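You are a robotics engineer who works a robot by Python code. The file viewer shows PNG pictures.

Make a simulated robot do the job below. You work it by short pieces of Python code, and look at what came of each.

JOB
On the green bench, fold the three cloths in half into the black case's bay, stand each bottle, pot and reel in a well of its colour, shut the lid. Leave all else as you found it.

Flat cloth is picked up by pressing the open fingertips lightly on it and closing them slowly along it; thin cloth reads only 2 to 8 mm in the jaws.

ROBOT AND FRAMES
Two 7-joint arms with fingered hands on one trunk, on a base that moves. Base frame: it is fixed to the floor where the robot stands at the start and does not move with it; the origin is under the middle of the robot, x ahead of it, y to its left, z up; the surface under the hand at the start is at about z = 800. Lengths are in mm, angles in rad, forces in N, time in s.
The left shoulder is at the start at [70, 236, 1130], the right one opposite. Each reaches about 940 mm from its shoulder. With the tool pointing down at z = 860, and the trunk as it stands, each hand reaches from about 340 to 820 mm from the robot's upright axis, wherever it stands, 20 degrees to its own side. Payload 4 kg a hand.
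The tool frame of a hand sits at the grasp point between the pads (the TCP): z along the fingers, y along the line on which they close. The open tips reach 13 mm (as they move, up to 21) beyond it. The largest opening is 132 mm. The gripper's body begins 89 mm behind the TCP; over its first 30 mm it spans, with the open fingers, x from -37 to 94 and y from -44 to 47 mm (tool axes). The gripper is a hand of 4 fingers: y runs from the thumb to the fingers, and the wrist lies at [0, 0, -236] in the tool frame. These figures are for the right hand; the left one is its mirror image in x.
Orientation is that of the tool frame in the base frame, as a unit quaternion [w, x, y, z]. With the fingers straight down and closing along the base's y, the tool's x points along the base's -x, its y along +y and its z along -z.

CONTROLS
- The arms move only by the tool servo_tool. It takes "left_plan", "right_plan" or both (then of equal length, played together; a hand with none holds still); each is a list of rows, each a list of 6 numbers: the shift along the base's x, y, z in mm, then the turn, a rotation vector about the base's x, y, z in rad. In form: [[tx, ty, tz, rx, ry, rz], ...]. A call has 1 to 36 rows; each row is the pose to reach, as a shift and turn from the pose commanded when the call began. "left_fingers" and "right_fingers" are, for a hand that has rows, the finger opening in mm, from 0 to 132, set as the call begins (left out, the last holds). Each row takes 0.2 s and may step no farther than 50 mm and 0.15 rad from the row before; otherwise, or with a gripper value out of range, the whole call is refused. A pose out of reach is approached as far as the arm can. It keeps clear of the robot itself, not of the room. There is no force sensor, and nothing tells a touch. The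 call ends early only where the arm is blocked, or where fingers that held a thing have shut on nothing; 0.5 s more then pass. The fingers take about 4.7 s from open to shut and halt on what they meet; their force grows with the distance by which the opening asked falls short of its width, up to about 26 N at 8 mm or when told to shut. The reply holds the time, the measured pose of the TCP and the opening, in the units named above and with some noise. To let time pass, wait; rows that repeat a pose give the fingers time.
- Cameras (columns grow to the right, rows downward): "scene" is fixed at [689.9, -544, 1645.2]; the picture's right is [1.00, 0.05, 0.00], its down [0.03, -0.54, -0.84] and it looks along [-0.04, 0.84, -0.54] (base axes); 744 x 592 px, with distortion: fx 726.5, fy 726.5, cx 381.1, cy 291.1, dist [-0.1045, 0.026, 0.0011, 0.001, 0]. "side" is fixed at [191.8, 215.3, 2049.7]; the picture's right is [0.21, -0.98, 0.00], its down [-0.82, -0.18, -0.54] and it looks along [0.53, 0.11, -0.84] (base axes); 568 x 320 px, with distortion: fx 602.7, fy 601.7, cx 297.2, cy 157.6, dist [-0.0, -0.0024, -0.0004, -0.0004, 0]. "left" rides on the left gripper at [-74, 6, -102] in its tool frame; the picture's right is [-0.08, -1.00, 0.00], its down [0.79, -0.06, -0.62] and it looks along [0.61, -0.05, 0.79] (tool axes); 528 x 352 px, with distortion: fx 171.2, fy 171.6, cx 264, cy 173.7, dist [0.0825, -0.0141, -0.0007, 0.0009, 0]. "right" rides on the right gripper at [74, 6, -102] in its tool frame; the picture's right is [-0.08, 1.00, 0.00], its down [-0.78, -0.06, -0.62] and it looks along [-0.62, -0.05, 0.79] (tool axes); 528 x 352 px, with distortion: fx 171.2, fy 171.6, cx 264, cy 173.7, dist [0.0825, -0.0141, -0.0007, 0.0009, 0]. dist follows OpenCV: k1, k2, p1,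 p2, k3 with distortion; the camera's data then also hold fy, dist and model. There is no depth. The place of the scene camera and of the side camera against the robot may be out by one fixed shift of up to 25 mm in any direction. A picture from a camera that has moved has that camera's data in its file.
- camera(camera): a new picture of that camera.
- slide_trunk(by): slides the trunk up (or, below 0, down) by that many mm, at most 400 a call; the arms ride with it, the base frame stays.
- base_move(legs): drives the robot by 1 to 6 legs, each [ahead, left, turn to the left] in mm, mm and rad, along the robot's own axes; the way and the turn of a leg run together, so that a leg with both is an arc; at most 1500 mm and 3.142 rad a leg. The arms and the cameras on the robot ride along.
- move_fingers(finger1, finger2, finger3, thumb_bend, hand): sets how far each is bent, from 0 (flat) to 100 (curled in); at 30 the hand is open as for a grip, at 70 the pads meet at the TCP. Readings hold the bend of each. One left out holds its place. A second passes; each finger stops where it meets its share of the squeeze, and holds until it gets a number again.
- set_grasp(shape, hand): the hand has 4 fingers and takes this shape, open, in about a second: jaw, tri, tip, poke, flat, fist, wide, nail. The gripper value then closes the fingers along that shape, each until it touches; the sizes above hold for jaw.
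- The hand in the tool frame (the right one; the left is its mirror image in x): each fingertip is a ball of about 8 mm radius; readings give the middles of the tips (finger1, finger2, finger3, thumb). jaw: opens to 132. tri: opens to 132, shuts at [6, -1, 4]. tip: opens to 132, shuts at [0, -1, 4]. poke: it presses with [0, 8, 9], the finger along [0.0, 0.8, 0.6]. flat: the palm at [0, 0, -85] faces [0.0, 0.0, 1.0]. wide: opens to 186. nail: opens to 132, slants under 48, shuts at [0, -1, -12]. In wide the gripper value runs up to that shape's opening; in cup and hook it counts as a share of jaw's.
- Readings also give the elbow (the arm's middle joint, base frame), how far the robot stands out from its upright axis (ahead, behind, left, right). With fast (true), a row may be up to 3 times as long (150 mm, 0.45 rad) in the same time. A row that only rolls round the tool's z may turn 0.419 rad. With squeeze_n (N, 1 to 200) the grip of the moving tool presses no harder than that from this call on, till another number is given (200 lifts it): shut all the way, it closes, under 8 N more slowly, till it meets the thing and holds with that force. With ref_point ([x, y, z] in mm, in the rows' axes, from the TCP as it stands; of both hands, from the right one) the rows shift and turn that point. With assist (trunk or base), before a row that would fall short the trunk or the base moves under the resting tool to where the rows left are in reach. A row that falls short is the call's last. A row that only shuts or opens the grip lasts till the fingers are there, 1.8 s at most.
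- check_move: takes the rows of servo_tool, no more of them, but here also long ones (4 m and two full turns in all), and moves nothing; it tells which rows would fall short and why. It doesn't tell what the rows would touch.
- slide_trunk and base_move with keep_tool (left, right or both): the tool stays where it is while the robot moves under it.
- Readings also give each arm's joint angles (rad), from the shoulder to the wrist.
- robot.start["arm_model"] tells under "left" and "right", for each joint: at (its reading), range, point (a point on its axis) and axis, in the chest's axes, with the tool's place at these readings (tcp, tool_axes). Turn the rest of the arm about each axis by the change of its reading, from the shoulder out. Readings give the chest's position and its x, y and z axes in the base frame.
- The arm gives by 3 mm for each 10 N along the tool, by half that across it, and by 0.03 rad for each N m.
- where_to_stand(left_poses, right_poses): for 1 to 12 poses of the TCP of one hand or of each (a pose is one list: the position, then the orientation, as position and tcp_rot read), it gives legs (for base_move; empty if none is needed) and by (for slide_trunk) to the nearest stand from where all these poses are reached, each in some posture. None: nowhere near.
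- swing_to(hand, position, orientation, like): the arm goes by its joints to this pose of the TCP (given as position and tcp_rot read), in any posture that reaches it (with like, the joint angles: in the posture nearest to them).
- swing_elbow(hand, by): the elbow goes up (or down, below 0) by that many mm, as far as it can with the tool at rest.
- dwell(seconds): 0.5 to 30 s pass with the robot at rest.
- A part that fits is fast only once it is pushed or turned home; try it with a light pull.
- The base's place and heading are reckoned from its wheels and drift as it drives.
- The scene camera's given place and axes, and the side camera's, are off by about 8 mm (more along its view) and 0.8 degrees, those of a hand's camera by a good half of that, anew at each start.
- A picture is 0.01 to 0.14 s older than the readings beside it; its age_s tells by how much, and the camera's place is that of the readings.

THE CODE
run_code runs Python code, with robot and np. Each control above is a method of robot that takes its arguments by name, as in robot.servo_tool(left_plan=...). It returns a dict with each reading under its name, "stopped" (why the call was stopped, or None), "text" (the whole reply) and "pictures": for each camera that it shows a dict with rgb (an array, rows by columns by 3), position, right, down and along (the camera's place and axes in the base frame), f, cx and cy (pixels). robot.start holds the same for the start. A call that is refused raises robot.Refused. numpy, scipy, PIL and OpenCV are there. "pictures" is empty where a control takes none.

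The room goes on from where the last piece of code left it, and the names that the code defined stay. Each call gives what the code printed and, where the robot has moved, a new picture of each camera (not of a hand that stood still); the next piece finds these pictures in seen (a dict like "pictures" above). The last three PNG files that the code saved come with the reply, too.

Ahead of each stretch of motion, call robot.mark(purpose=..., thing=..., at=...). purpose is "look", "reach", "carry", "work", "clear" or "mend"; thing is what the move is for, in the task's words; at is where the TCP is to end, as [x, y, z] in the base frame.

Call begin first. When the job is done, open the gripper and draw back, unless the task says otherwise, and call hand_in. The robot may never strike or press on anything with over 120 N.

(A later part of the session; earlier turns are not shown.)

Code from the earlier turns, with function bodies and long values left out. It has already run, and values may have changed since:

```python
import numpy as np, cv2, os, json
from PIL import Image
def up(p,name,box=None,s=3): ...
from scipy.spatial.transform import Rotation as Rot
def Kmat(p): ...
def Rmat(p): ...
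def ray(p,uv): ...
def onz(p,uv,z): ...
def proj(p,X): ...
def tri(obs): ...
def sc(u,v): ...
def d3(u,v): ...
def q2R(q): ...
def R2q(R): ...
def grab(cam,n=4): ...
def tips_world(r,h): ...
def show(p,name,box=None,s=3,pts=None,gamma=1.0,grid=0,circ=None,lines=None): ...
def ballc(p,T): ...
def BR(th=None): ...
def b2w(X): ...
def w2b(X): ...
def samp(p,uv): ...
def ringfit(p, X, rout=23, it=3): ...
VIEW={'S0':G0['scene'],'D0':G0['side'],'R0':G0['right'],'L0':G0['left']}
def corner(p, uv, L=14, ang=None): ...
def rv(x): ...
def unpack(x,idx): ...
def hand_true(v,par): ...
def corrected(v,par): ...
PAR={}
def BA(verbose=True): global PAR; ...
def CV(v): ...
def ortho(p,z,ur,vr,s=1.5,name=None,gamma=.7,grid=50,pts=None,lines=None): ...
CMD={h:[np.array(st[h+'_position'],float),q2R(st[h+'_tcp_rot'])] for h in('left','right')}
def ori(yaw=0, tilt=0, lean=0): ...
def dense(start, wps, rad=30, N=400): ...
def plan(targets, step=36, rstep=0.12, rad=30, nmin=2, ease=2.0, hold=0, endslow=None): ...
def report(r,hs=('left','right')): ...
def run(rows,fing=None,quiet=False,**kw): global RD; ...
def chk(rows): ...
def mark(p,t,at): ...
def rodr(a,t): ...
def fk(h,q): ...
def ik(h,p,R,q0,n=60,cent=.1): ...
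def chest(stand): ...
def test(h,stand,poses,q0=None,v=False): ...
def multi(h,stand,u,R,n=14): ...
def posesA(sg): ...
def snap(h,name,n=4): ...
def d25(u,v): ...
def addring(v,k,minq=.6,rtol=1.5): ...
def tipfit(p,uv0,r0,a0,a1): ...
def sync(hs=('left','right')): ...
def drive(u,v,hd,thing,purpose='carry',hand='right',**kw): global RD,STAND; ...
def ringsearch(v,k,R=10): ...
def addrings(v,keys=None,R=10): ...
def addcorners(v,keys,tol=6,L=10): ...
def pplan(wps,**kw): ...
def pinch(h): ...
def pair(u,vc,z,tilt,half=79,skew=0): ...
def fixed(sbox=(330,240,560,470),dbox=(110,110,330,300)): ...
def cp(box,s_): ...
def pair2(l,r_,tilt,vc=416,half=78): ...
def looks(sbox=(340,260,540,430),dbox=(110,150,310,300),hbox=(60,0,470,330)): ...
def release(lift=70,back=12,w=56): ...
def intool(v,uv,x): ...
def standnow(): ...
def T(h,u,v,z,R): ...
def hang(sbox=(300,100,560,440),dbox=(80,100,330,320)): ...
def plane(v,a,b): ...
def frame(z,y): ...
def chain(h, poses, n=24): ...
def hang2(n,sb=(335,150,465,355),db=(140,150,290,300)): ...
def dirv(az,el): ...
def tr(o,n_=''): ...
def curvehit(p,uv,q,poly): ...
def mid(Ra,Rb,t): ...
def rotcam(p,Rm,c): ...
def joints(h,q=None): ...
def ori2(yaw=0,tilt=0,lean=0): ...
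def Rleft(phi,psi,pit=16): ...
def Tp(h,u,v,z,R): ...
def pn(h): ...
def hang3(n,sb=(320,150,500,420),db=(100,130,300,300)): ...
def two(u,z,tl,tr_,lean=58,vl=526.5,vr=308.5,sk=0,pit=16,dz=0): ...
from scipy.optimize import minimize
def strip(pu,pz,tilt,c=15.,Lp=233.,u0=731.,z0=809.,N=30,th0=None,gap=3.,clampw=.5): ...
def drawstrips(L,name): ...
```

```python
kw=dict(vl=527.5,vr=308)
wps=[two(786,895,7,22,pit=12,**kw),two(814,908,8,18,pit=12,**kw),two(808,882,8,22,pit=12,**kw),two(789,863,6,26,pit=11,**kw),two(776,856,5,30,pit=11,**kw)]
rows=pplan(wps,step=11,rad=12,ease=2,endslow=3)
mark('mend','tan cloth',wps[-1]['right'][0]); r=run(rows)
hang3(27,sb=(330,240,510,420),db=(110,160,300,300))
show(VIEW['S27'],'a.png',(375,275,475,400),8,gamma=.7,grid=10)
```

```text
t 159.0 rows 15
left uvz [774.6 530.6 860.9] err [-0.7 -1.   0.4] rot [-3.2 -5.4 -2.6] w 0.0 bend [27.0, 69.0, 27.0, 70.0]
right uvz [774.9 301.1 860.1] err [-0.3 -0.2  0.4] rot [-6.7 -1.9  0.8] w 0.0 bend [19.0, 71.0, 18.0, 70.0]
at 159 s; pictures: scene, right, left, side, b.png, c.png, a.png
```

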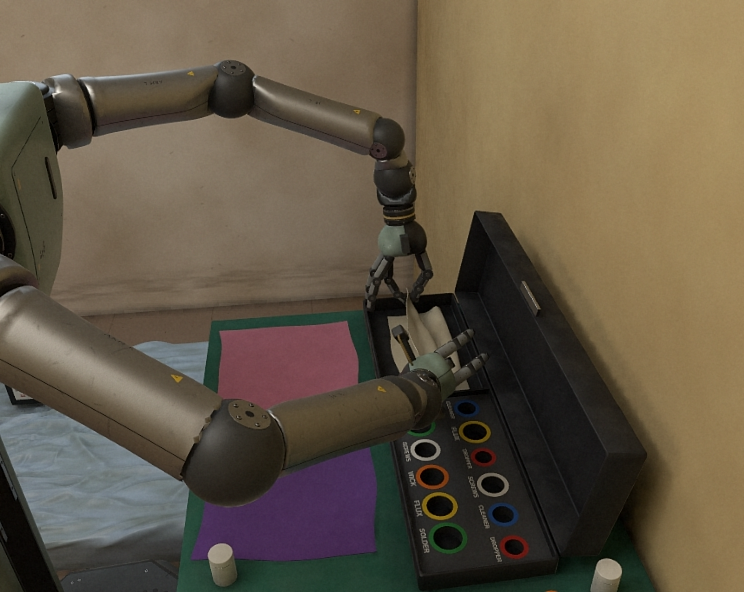

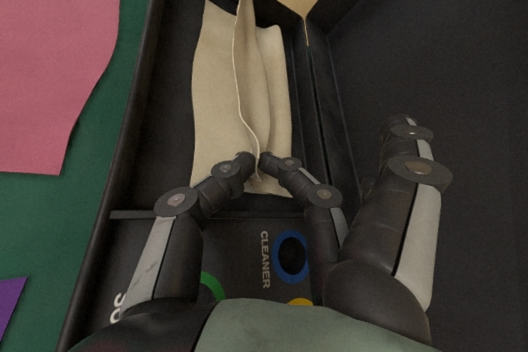

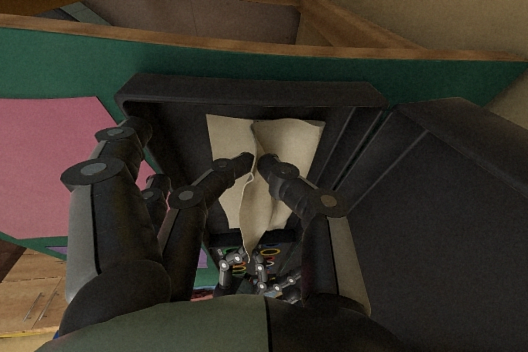

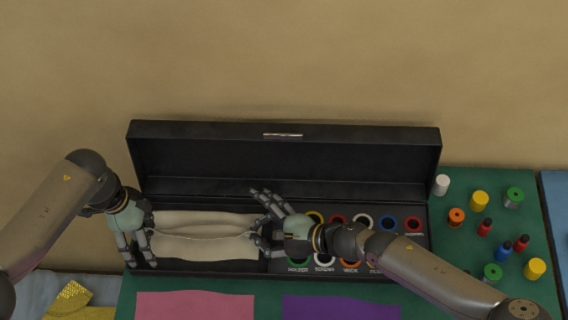

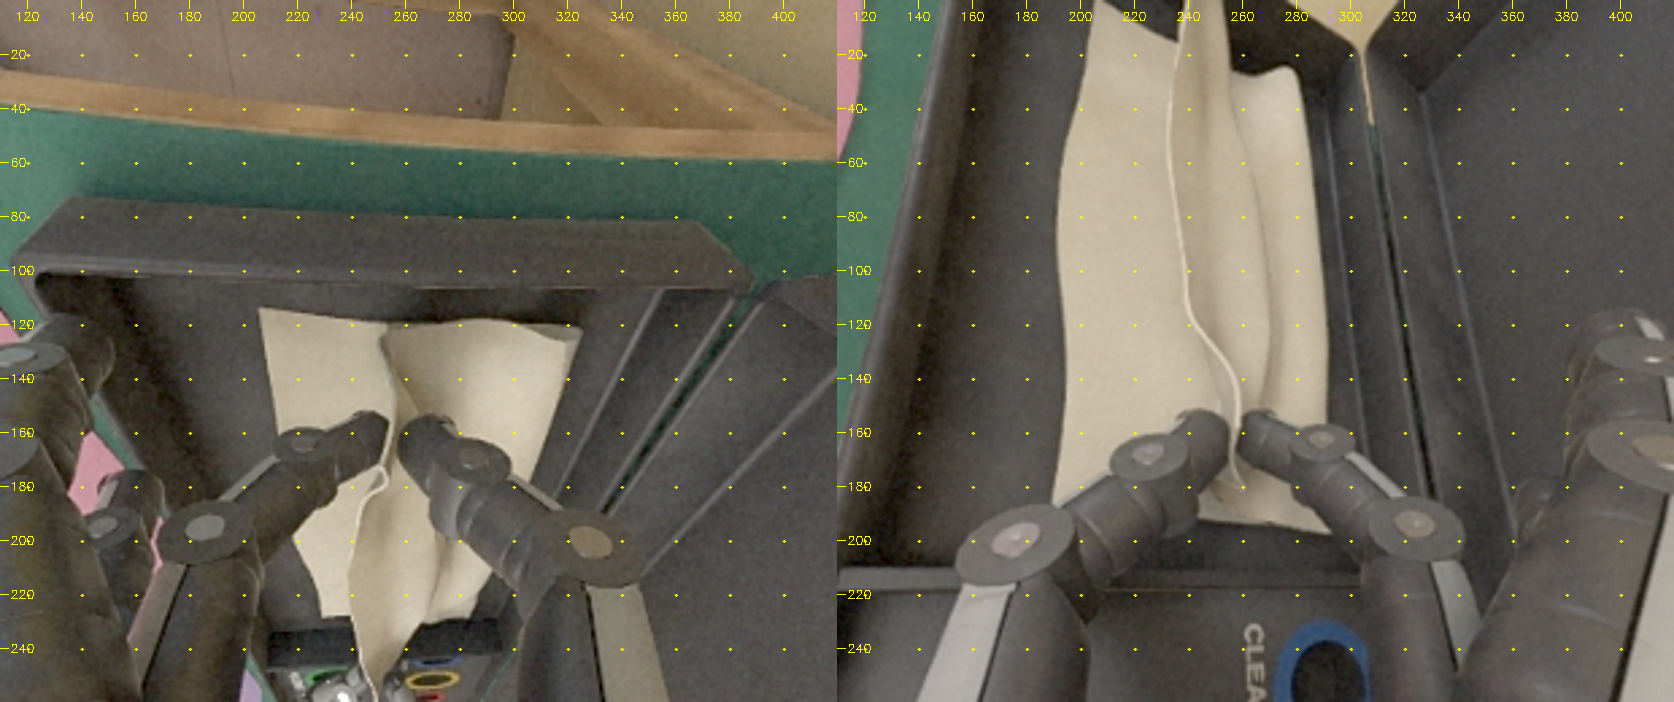

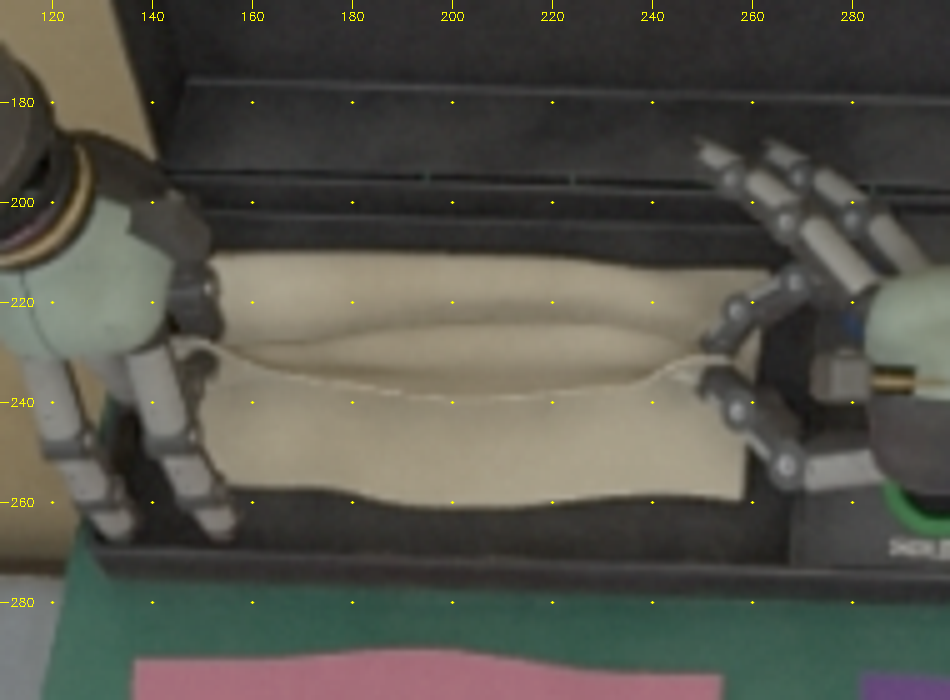

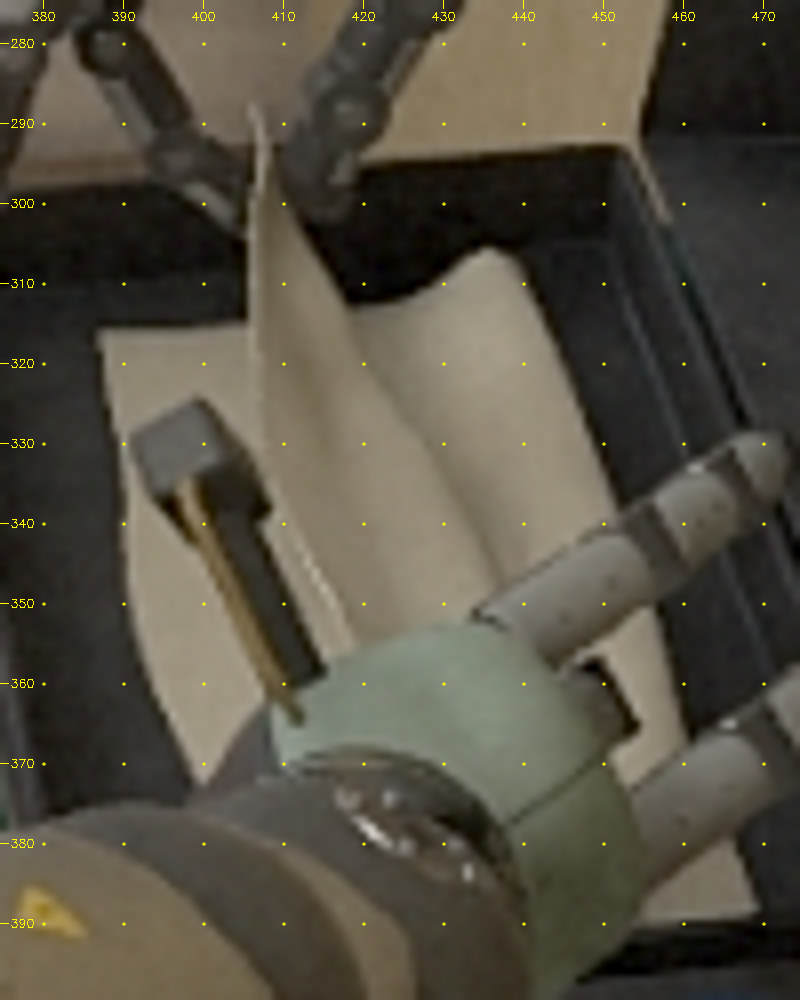

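```python
tg={'left':[Tp('left',766,529,862,ori2(90,5,-11)),Tp('left',742,538,892,ori2(90,6,-10)),Tp('left',715,540,935,ori2(90,6,-6))],
    'right':[Tp('right',766,305,862,ori2(-90,30,58)),Tp('right',744,288,890,ori2(-86,26,55)),Tp('right',718,280,935,ori2(-75,18,45))]}
rows=plan(tg,step=15,rad=12,ease=3,endslow=2)
rows={h:np.r_[np.zeros((2,6)),rows[h]] for h in rows}
mark('clear','tan cloth',tg['right'][-1][0]); r=run(rows,{'left':24,'right':24})
hang3(28,sb=(330,240,510,420),db=(110,160,300,300))
```

```text
t 163.1 rows 12
left uvz [713.7 543.6 939.8] err [-0.5 -0.   0.3] rot [-5.4 -7.1  0.9] w 25.9 bend [0.0, 63.0, 1.0, 62.0]
right uvz [717.7 274.3 939.5] err [ 0.2 -0.1 -0.2] rot [ 1.  -4.7 -0.6] w 23.8 bend [1.0, 63.0, 1.0, 63.0]
at 163 s; pictures: scene, right, left, side, a.png, b.png, c.png
```

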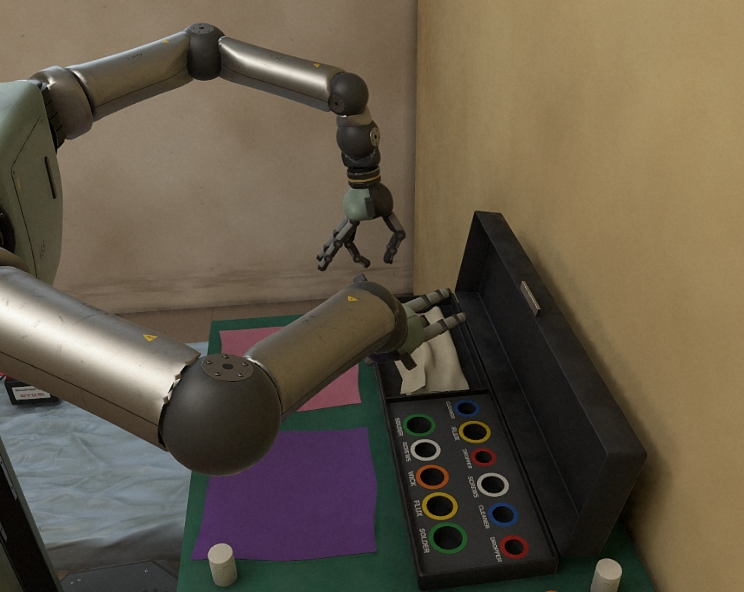

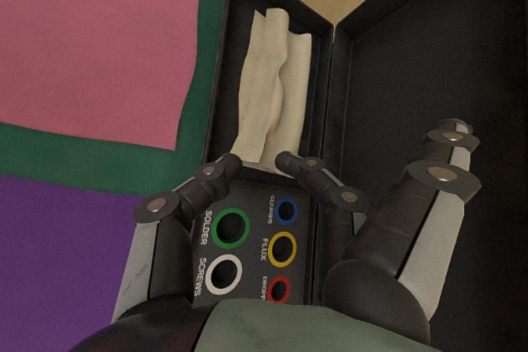

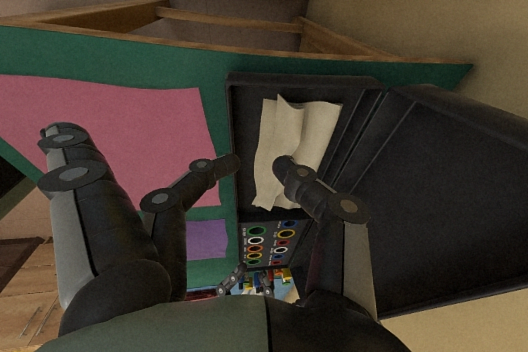

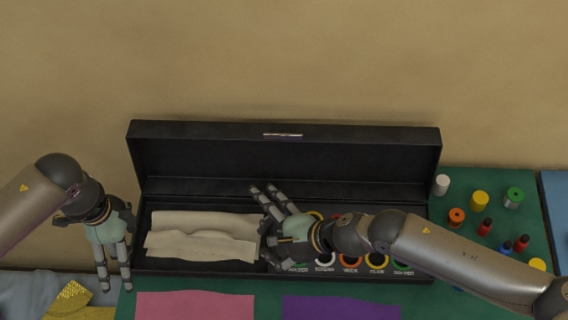

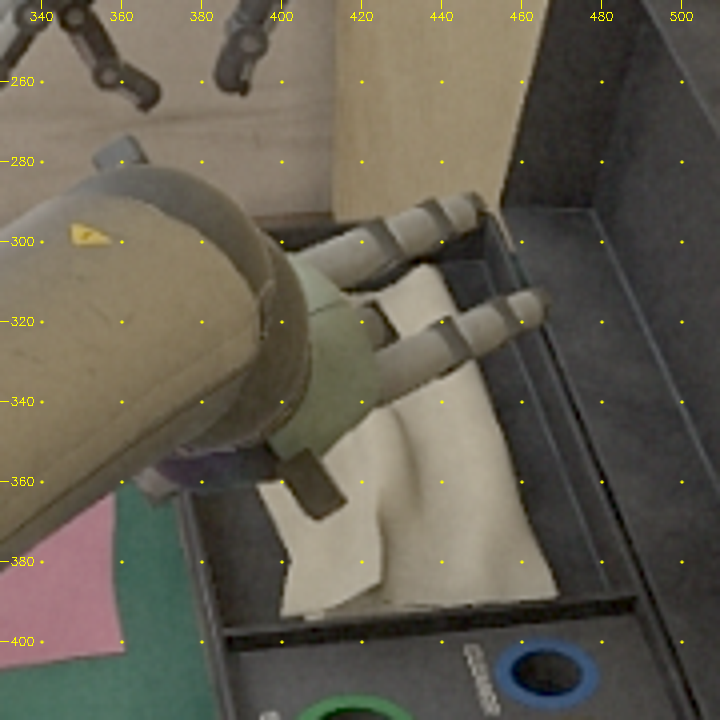

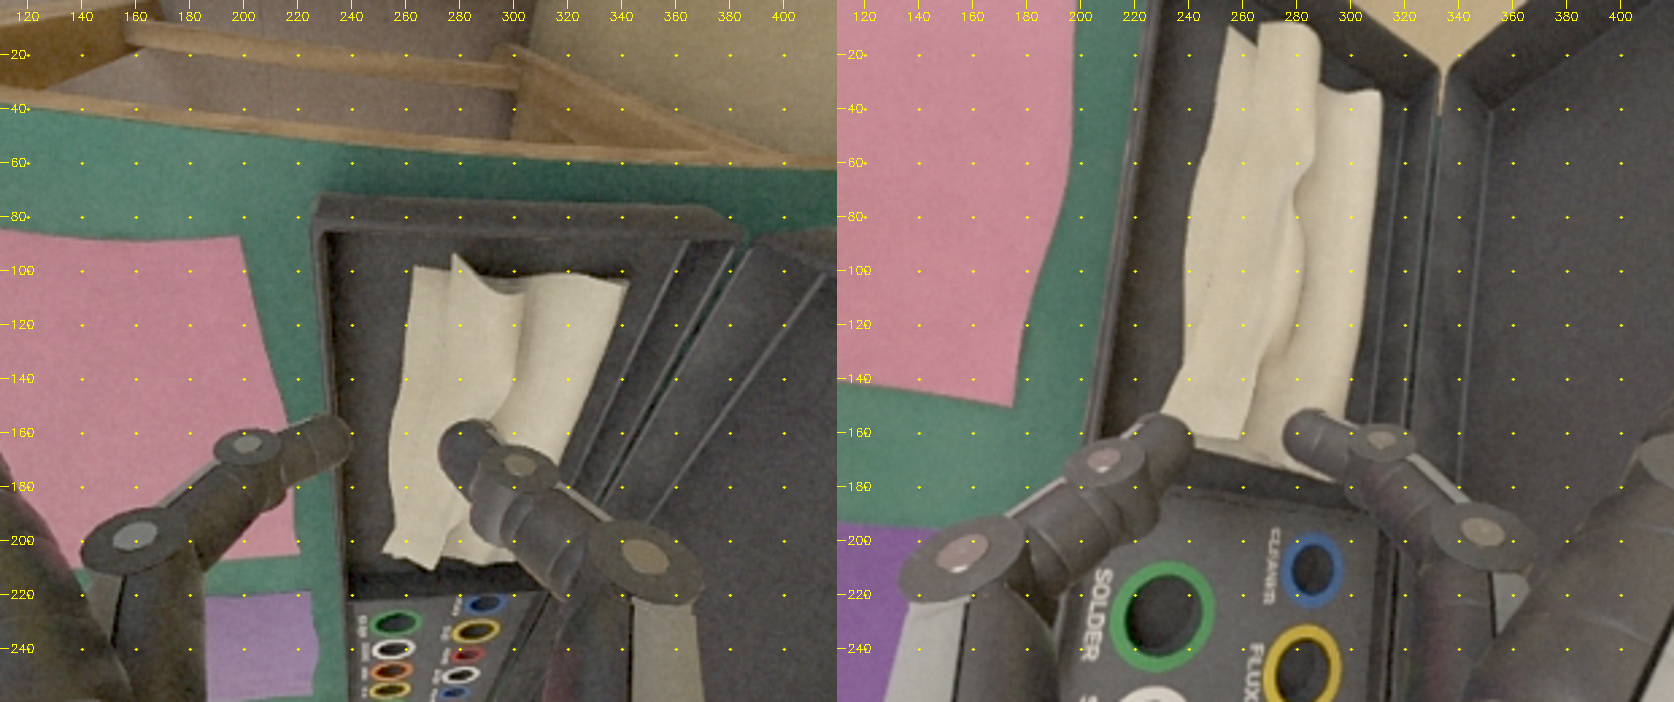

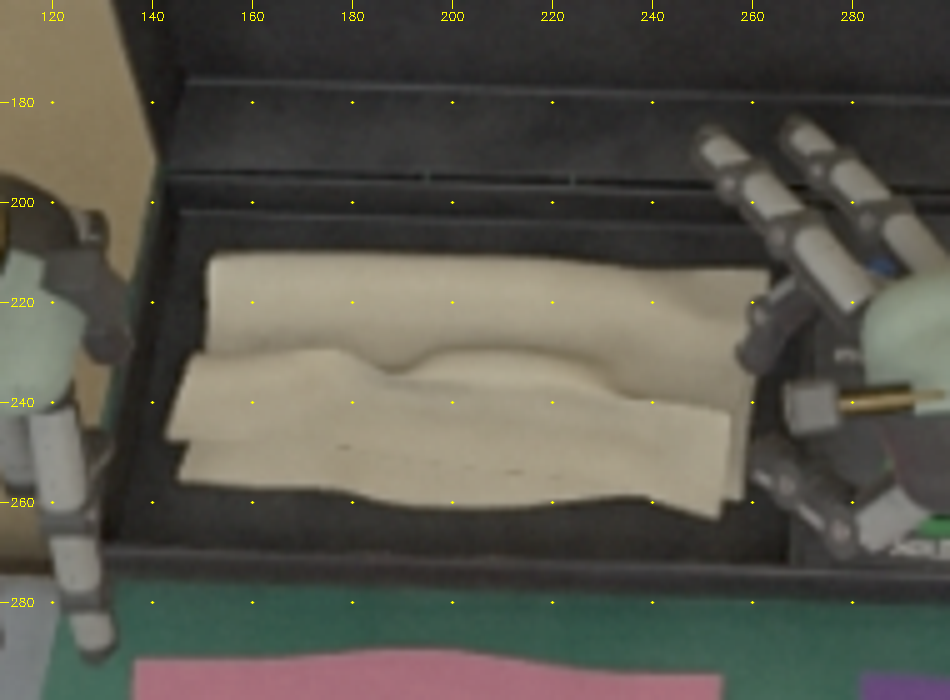

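```python
snap('left','L28',6); snap('right','R28',6); VIEW['D28']=grab('side',6); VIEW['S28']=grab('scene',4)
show(VIEW['L28'],'a.png',(240,80,355,220),8,gamma=.9,grid=10)
show(VIEW['R28'],'b.png',(215,0,325,190),6,gamma=.9,grid=10)
show(VIEW['D28'],'c.png',(135,200,275,275),9,gamma=.9,grid=10)
tr([('D28',(143,247.5)),('L28',(278,94)),('R28',(266,9))],'upper left corner')
tr([('D28',(253.5,263.2)),('L28',(252,204)),('S28',(400,393))],'upper right corner')
tr([('D28',(255.3,242.5)),('L28',(269,210.5)),('S28',(424.5,385)),('R28',(258.5,162))],'hump right')
tr([('D28',(148,230.5)),('L28',(301,109)),('R28',(286,11))],'hump left')
```

```text
upper left corner [746.3 547.1 814.5] [array([-0.8, -0. ]), array([0.4, 1. ]), array([-0.5,  0.8])]
upper right corner [723.1 302.8 807.1] [array([-0.4,  0.3]), array([0.6, 0.4]), array([-0.4,  0.5])]
hump right [763.7 301.3 824.4] [array([-0.5,  0.5]), array([2.1, 0.1]), array([-1.1, -0.8]), array([-1.8,  1.5])]
hump left [773.7 537.9 836. ] [array([-1.4,  1.5]), array([1.1, 1.8]), array([0.7, 1.7])]
at 163 s; pictures: a.png, b.png, c.png
```

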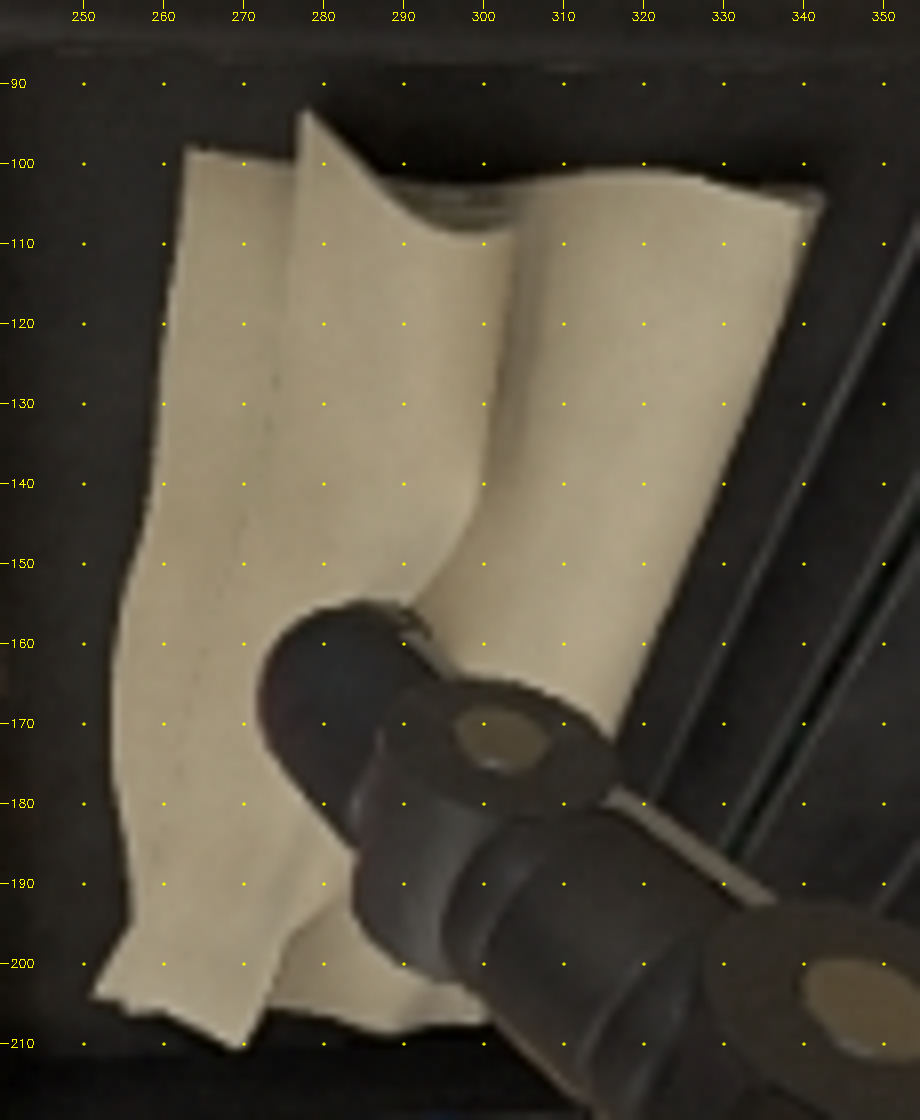

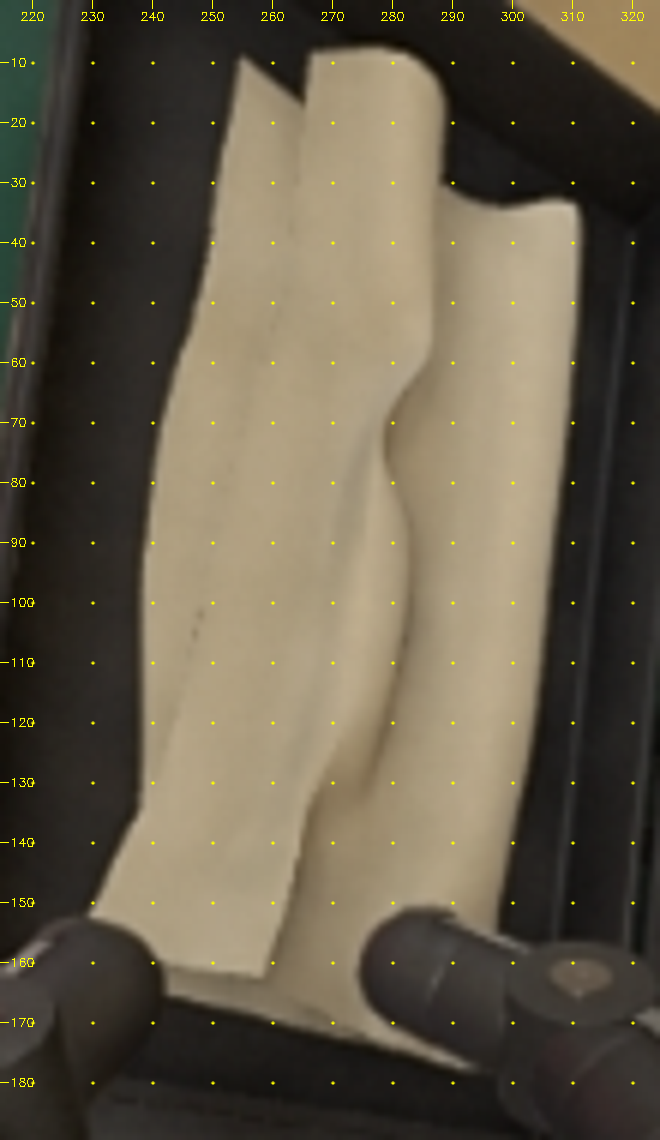

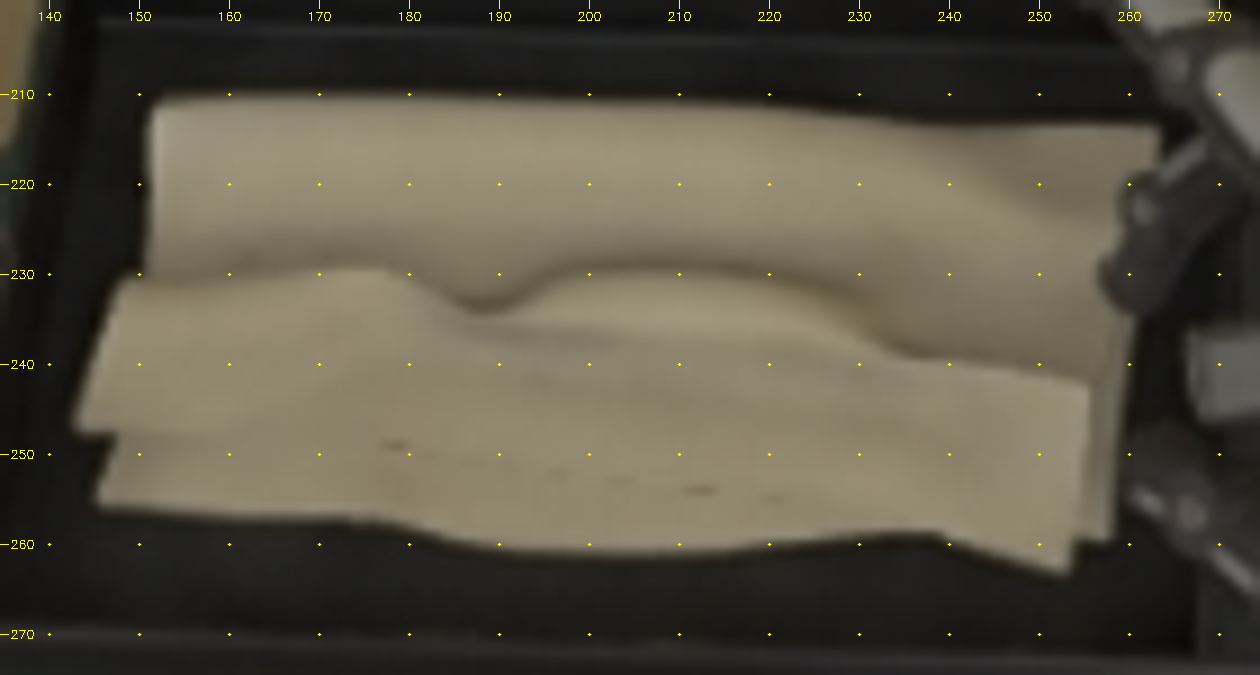

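```python
ortho(CV('S18'),800.5,(380,680),(-40,580),2.4,'a.png',gamma=.8,grid=20)
ortho(CV('R24'),800.5,(380,680),(-40,580),2.4,'b.png',gamma=.8,grid=20)
ortho(CV('L24'),800.5,(380,680),(-40,580),2.4,'c.png',gamma=.8,grid=20)
```

```text
at 163 s; pictures: a.png, b.png, c.png
```

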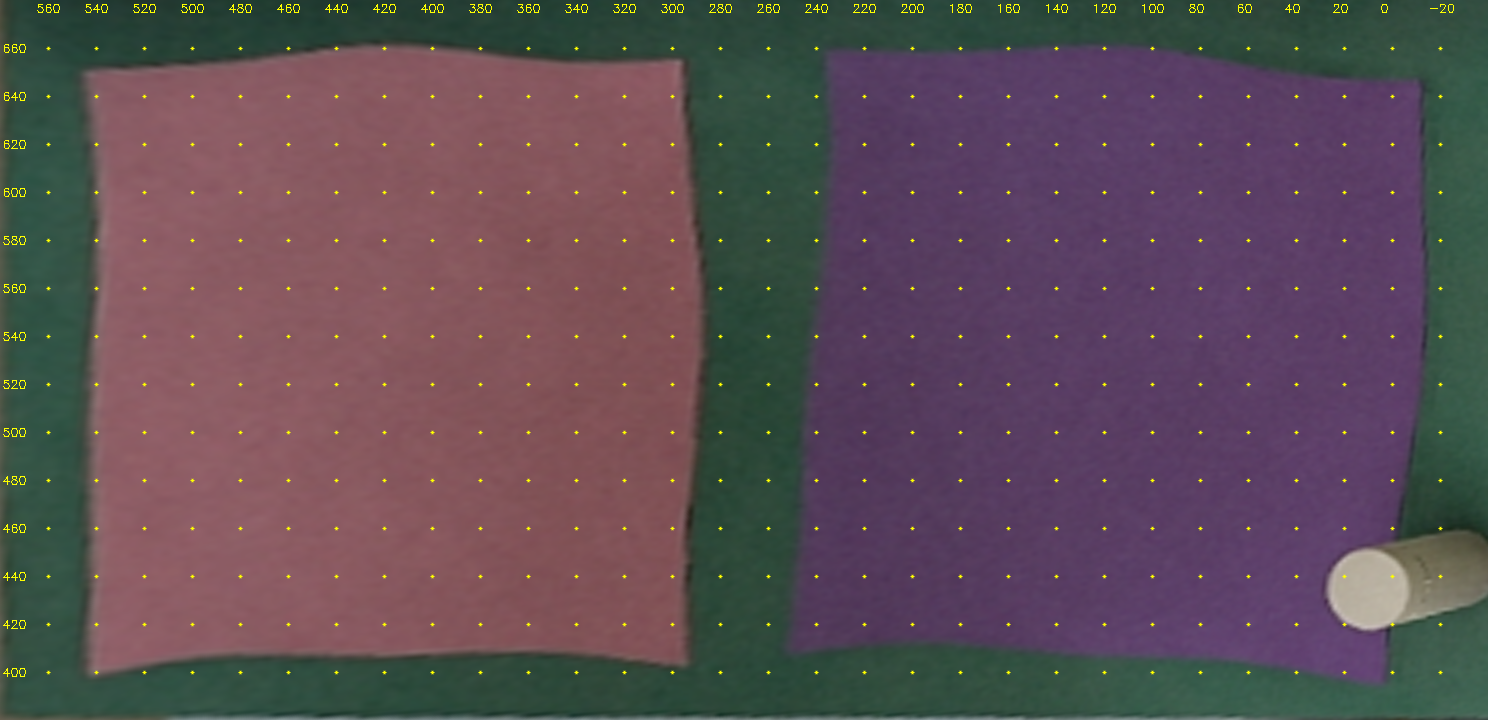

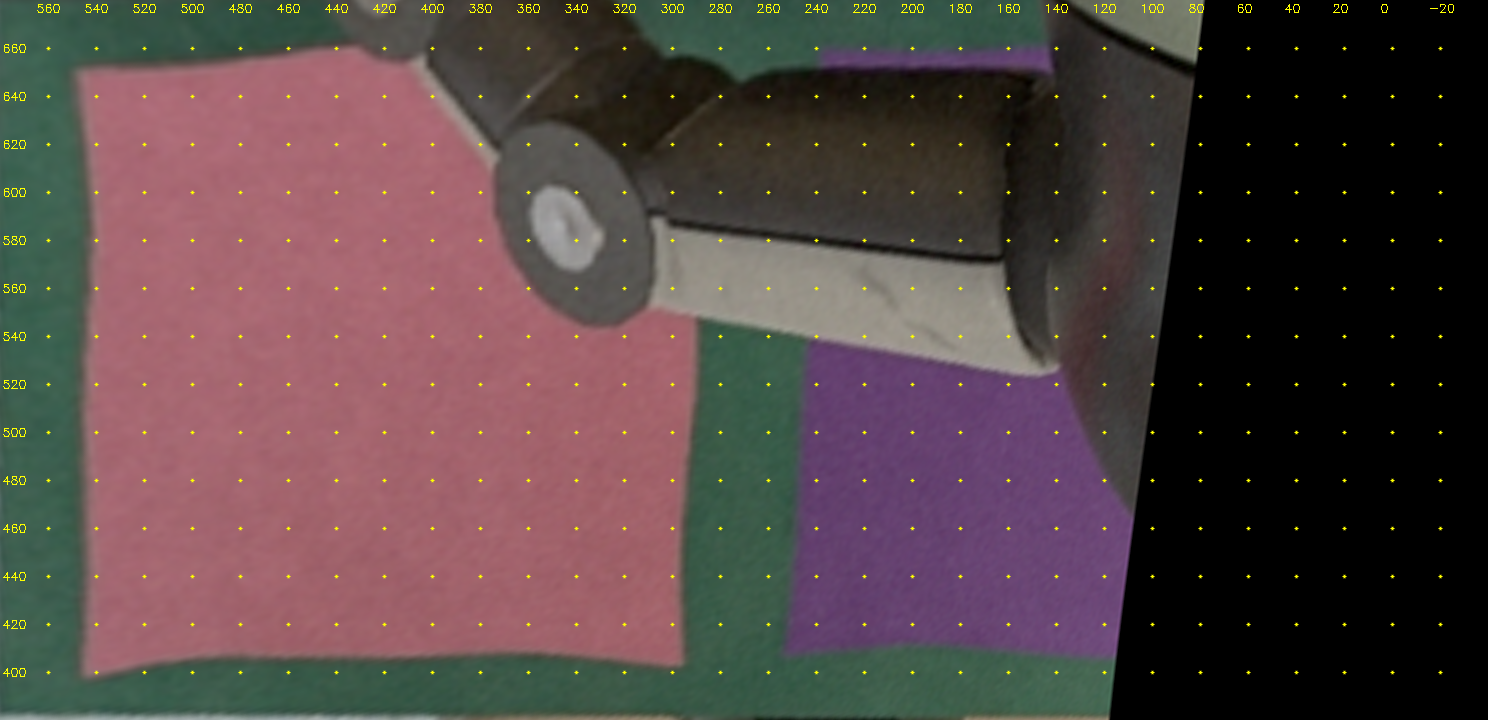

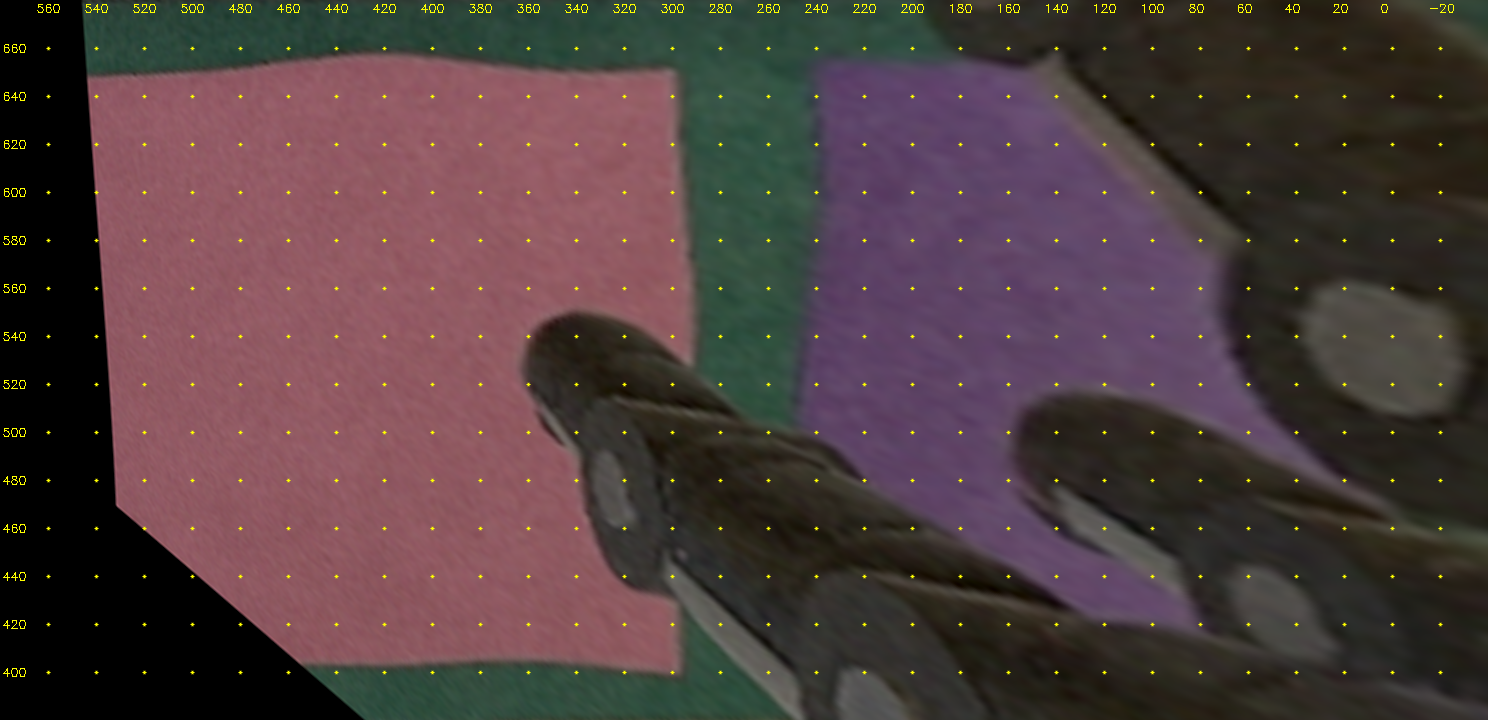

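```python
RP={'left':ori2(90,-1.4,-3),'right':ori2(90,-1.4,5)}
S=standnow()
rp=[Tp('right',665,285,925,ori2(-25,10,28)),Tp('right',600,293,895,ori2(32,4,14)),Tp('right',541,303,840,RP['right'])]
lp=[Tp('left',665,537,925,ori2(90,4,-5)),Tp('left',600,533,895,ori2(90,1,-4)),Tp('left',537.5,529,840,RP['left'])]
test('right',S,[(w2b(p),R) for p,R in rp]+[([541,303,813],RP['right']),([600,303,990],ori2(90,8,5)),([850,303,970],ori2(90,15,12)),([745,303,840],ori2(90,4,8))],v=True)
test('left',S,[(w2b(p),R) for p,R in lp]+[([600,529,990],ori2(90,8,-3)),([850,529,970],ori2(90,15,-5)),([745,529,840],ori2(90,4,-3))],v=True)
rows={'right':chain('right',rp,27),'left':chain('left',lp,27)}
for h in rows:
    q=Rot.from_rotvec(np.r_[np.zeros((1,3)),rows[h][:,3:]]); print(h,(q[1:]*q[:-1].inv()).magnitude().max())
chk(rows)
```

```text
right [663.7 281.9 930.7] q [1.5, 0.58, -1.69, 1.82, -0.91, -0.13, 1.68] err 0 margin 0.55 j5 elbow [ 535.3 -132.6 1245.3]
right [597.4 291.  900.6] q [1.61, 0.35, -1.83, 1.84, -1.08, -0.1, 1.0] err 0 margin 0.39 j5 elbow [ 557.7  -56.9 1275.5]
right [537.9 300.2 845.4] q [1.57, 0.16, -1.95, 1.78, -1.11, -0.06, 0.13] err 0 margin 0.35 j5 elbow [ 562.    10.9 1261.1]
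right [541, 303, 813] q [1.47, 0.15, -1.93, 1.7, -1.13, -0.12, 0.06] err 0 margin 0.34 j5 elbow [ 559.3   13.  1226.8]
right [600, 303, 990] q [1.93, 0.17, -1.91, 1.84, -1.15, 0.12, 0.2] err 0 margin 0.31 j5 elbow [ 543.     5.5 1385.2]
right [850, 303, 970] q [1.68, 0.04, -1.9, 0.86, -1.07, 0.2, -0.59] err 0 margin 0.40 j5 elbow [ 557.2   51.5 1300.8]
right [745, 303, 840] q [1.46, 0.06, -1.83, 1.0, -1.14, 0.06, -0.51] err 0 margin 0.33 j5 elbow [ 556.7   43.8 1226.4]
left [664.4 540.5 929.6] q [1.73, 0.77, -1.92, 1.62, -1.22, 0.12, -0.83] err 0 margin 0.25 j5 elbow [ 408.6  714.8 1305.3]
left [599.6 536.4 899.8] q [1.69, 0.85, -1.93, 1.81, -1.23, 0.05, -0.73] err 0 margin 0.24 j5 elbow [ 387.9  735.1 1290.6]
left [537.3 532.4 844.8] q [1.53, 0.92, -1.9, 1.93, -1.21, -0.09, -0.68] err 0 margin 0.25 j5 elbow [ 371.   748.4 1253.6]
left [600, 529, 990] q [1.91, 0.91, -1.93, 2.0, -1.28, 0.07, -0.6] err 0 margin 0.18 j5 elbow [ 362.1  746.7 1341.6]
left [850, 529, 970] q [1.68, 0.36, -1.9, 0.82, -1.15, 0.25, -1.15] err 0 margin 0.32 j5 elbow [ 487.3  596.9 1299.3]
left [745, 529, 840] q [1.49, 0.48, -1.85, 1.08, -1.17, 0.1, -1.05] err 0 margin 0.30 j5 elbow [ 468.2  635.6 1236.9]
right 0.17581244326318834
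left 0.00980353018605481
27 every row is in reach
left fingertips at the last pose, as now bent (base frame): [[339.0, 619.0, 858.0], [425.0, 609.0, 840.0], [348.0, 574.0, 860.0], [466.0, 616.0, 841.0]]
right fingertips at the last pose, as now bent (base frame): [[386.0, 343.0, 858.0], [463.0, 380.0, 841.0], [378.0, 388.0, 862.0], [504.0, 387.0, 841.0]]
at 163 s; pictures: scene, side
```

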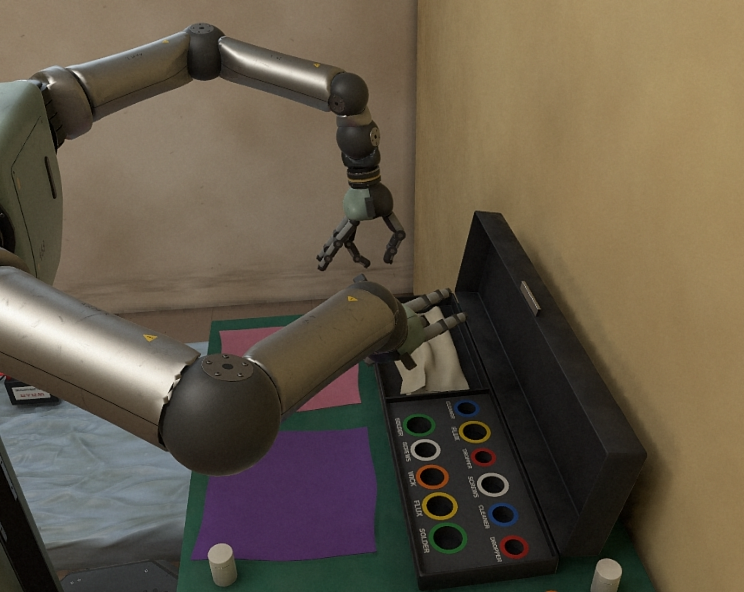

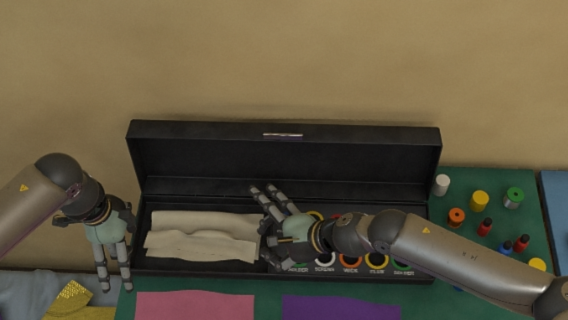

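```python
def plan2(targets,step=40,rstep=.14,ease=2.,endslow=None,hold=0,rad=.5,nmin=2):
    hs=list(targets); K=len(targets[hs[0]])+1
    P={h:np.array([CMD[h][0]]+[p for p,_ in targets[h]]) for h in hs}
    Q={}
    for h in hs:
        q=Rot.from_matrix([CMD[h][1]]+[R for _,R in targets[h]]).as_quat()
        for i in range(1,K):
            if q[i]@q[i-1]<0: q[i]=-q[i]
        Q[h]=q
    W=np.eye(K); rads=rad if np.ndim(rad) else [rad]*K
    L=[max(max(np.linalg.norm(P[h][i+1]-P[h][i])/step,2*np.arccos(min(1,Q[h][i]@Q[h][i+1]))/rstep) for h in hs)+1e-9 for i in range(K-1)]
    pts=[W[0]]
    for i in range(1,K-1):
        r=rads[i-1]; f0,f1=(r,r) if r<=.5 else (min(.5,r/step/L[i-1]),min(.5,r/step/L[i]))
        a=W[i]+(W[i-1]-W[i])*f0; b=W[i]+(W[i+1]-W[i])*f1
        pts+=[pts[-1]+(a-pts[-1])*t for t in np.linspace(0,1,16)[1:]]
        pts+=[(1-t)**2*a+2*t*(1-t)*W[i]+t*t*b for t in np.linspace(0,1,16)[1:]]
    pts+=[pts[-1]+(W[-1]-pts[-1])*t for t in np.linspace(0,1,16)[1:]]; pts=np.array(pts)
    d=np.zeros(len(pts)-1)
    for h in hs:
        R=Rot.from_quat(pts@Q[h]); d=np.maximum(d,np.maximum(np.linalg.norm(np.diff(pts@P[h],axis=0),axis=1)/step,(R[1:]*R[:-1].inv()).magnitude()/rstep))
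    s=np.r_[0,np.cumsum(d+1e-9)]; e0=ease; e1=ease if endslow is None else endslow
    n=max(nmin,int(np.ceil(s[-1]+(e0+e1)/2)))
    tt=np.linspace(0,n,n*20+1); vel=np.minimum(1,np.minimum((tt+1e-6)/max(e0,1e-6),(n-tt+1e-6)/max(e1,1e-6)))
    ss=np.r_[0,np.cumsum((vel[1:]+vel[:-1])/2)]; ss=(ss/ss[-1]*s[-1])[20::20]
    Wr=np.array([np.interp(ss,s,pts[:,j]) for j in range(K)]).T
    if hold: Wr=np.r_[Wr,np.repeat(Wr[-1:],hold,0)]
    return {h:np.c_[Wr@P[h]-P[h][0],(Rot.from_quat(Wr@Q[h])*Rot.from_matrix(CMD[h][1]).inv()).as_rotvec()] for h in hs}
rows=plan2({'right':rp,'left':lp},ease=2,endslow=2); chk(rows)
mark('reach','pink cloth',rp[-1][0]); r=run(rows,{'left':38,'right':38})
print(r['left_fingertips'],r['right_fingertips'])
VIEW['S29']=grab('scene',2); snap('left','L29',3); snap('right','R29',3)
def tipsw(v):
    Rc_,t_=hand_true(v,PAR); Rt=Rc_@VIEW[v]['Rt']; return np.array([w2b(t_+Rt@q) for q in VIEW[v]['tips']])
print(tipsw('L29'),tipsw('R29'))
ortho(CV('L29'),800.5,(380,720),(270,580),2.4,'a.png',gamma=.8,grid=20)
ortho(CV('R29'),800.5,(380,720),(220,560),2.4,'b.png',gamma=.8,grid=20)
```

```text
23 every row is in reach
left fingertips at the last pose, as now bent (base frame): [[339.0, 619.0, 858.0], [425.0, 609.0, 840.0], [348.0, 574.0, 860.0], [466.0, 616.0, 841.0]]
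right fingertips at the last pose, as now bent (base frame): [[386.0, 343.0, 858.0], [463.0, 380.0, 841.0], [378.0, 388.0, 862.0], [504.0, 387.0, 841.0]]
t 168.9 rows 23
right uvz [537.9 300.5 845.9] err [0.  0.4 0.5] rot [-4.4 -1.5  3.1] w 37.4 bend [1.0, 59.0, 1.0, 59.0]
left uvz [537.5 532.4 844.8] err [ 0.2  0.1 -0. ] rot [-1.6 -7.3  0.1] w 38.9 bend [0.0, 58.0, 1.0, 59.0]
[[-23.3, 103.4, -12.4], [-0.4, 26.9, 4.9], [22.2, 100.7, -12.2], [-0.2, -27.8, 3.3]] [[22.8, 101.9, -12.0], [0.0, 27.9, 4.2], [-23.2, 103.3, -12.3], [0.1, -29.0, 3.6]]
[[430.6 553.3 857.8]
 [506.8 529.3 840.4]
 [433.4 507.9 860.4]
 [561.5 529.2 840.9]] [[438.  277.2 858.4]
 [511.6 301.5 842.6]
 [436.5 323.  862.6]
 [568.5 301.5 841.9]]
at 169 s; pictures: scene, right, left, side, a.png, b.png
```

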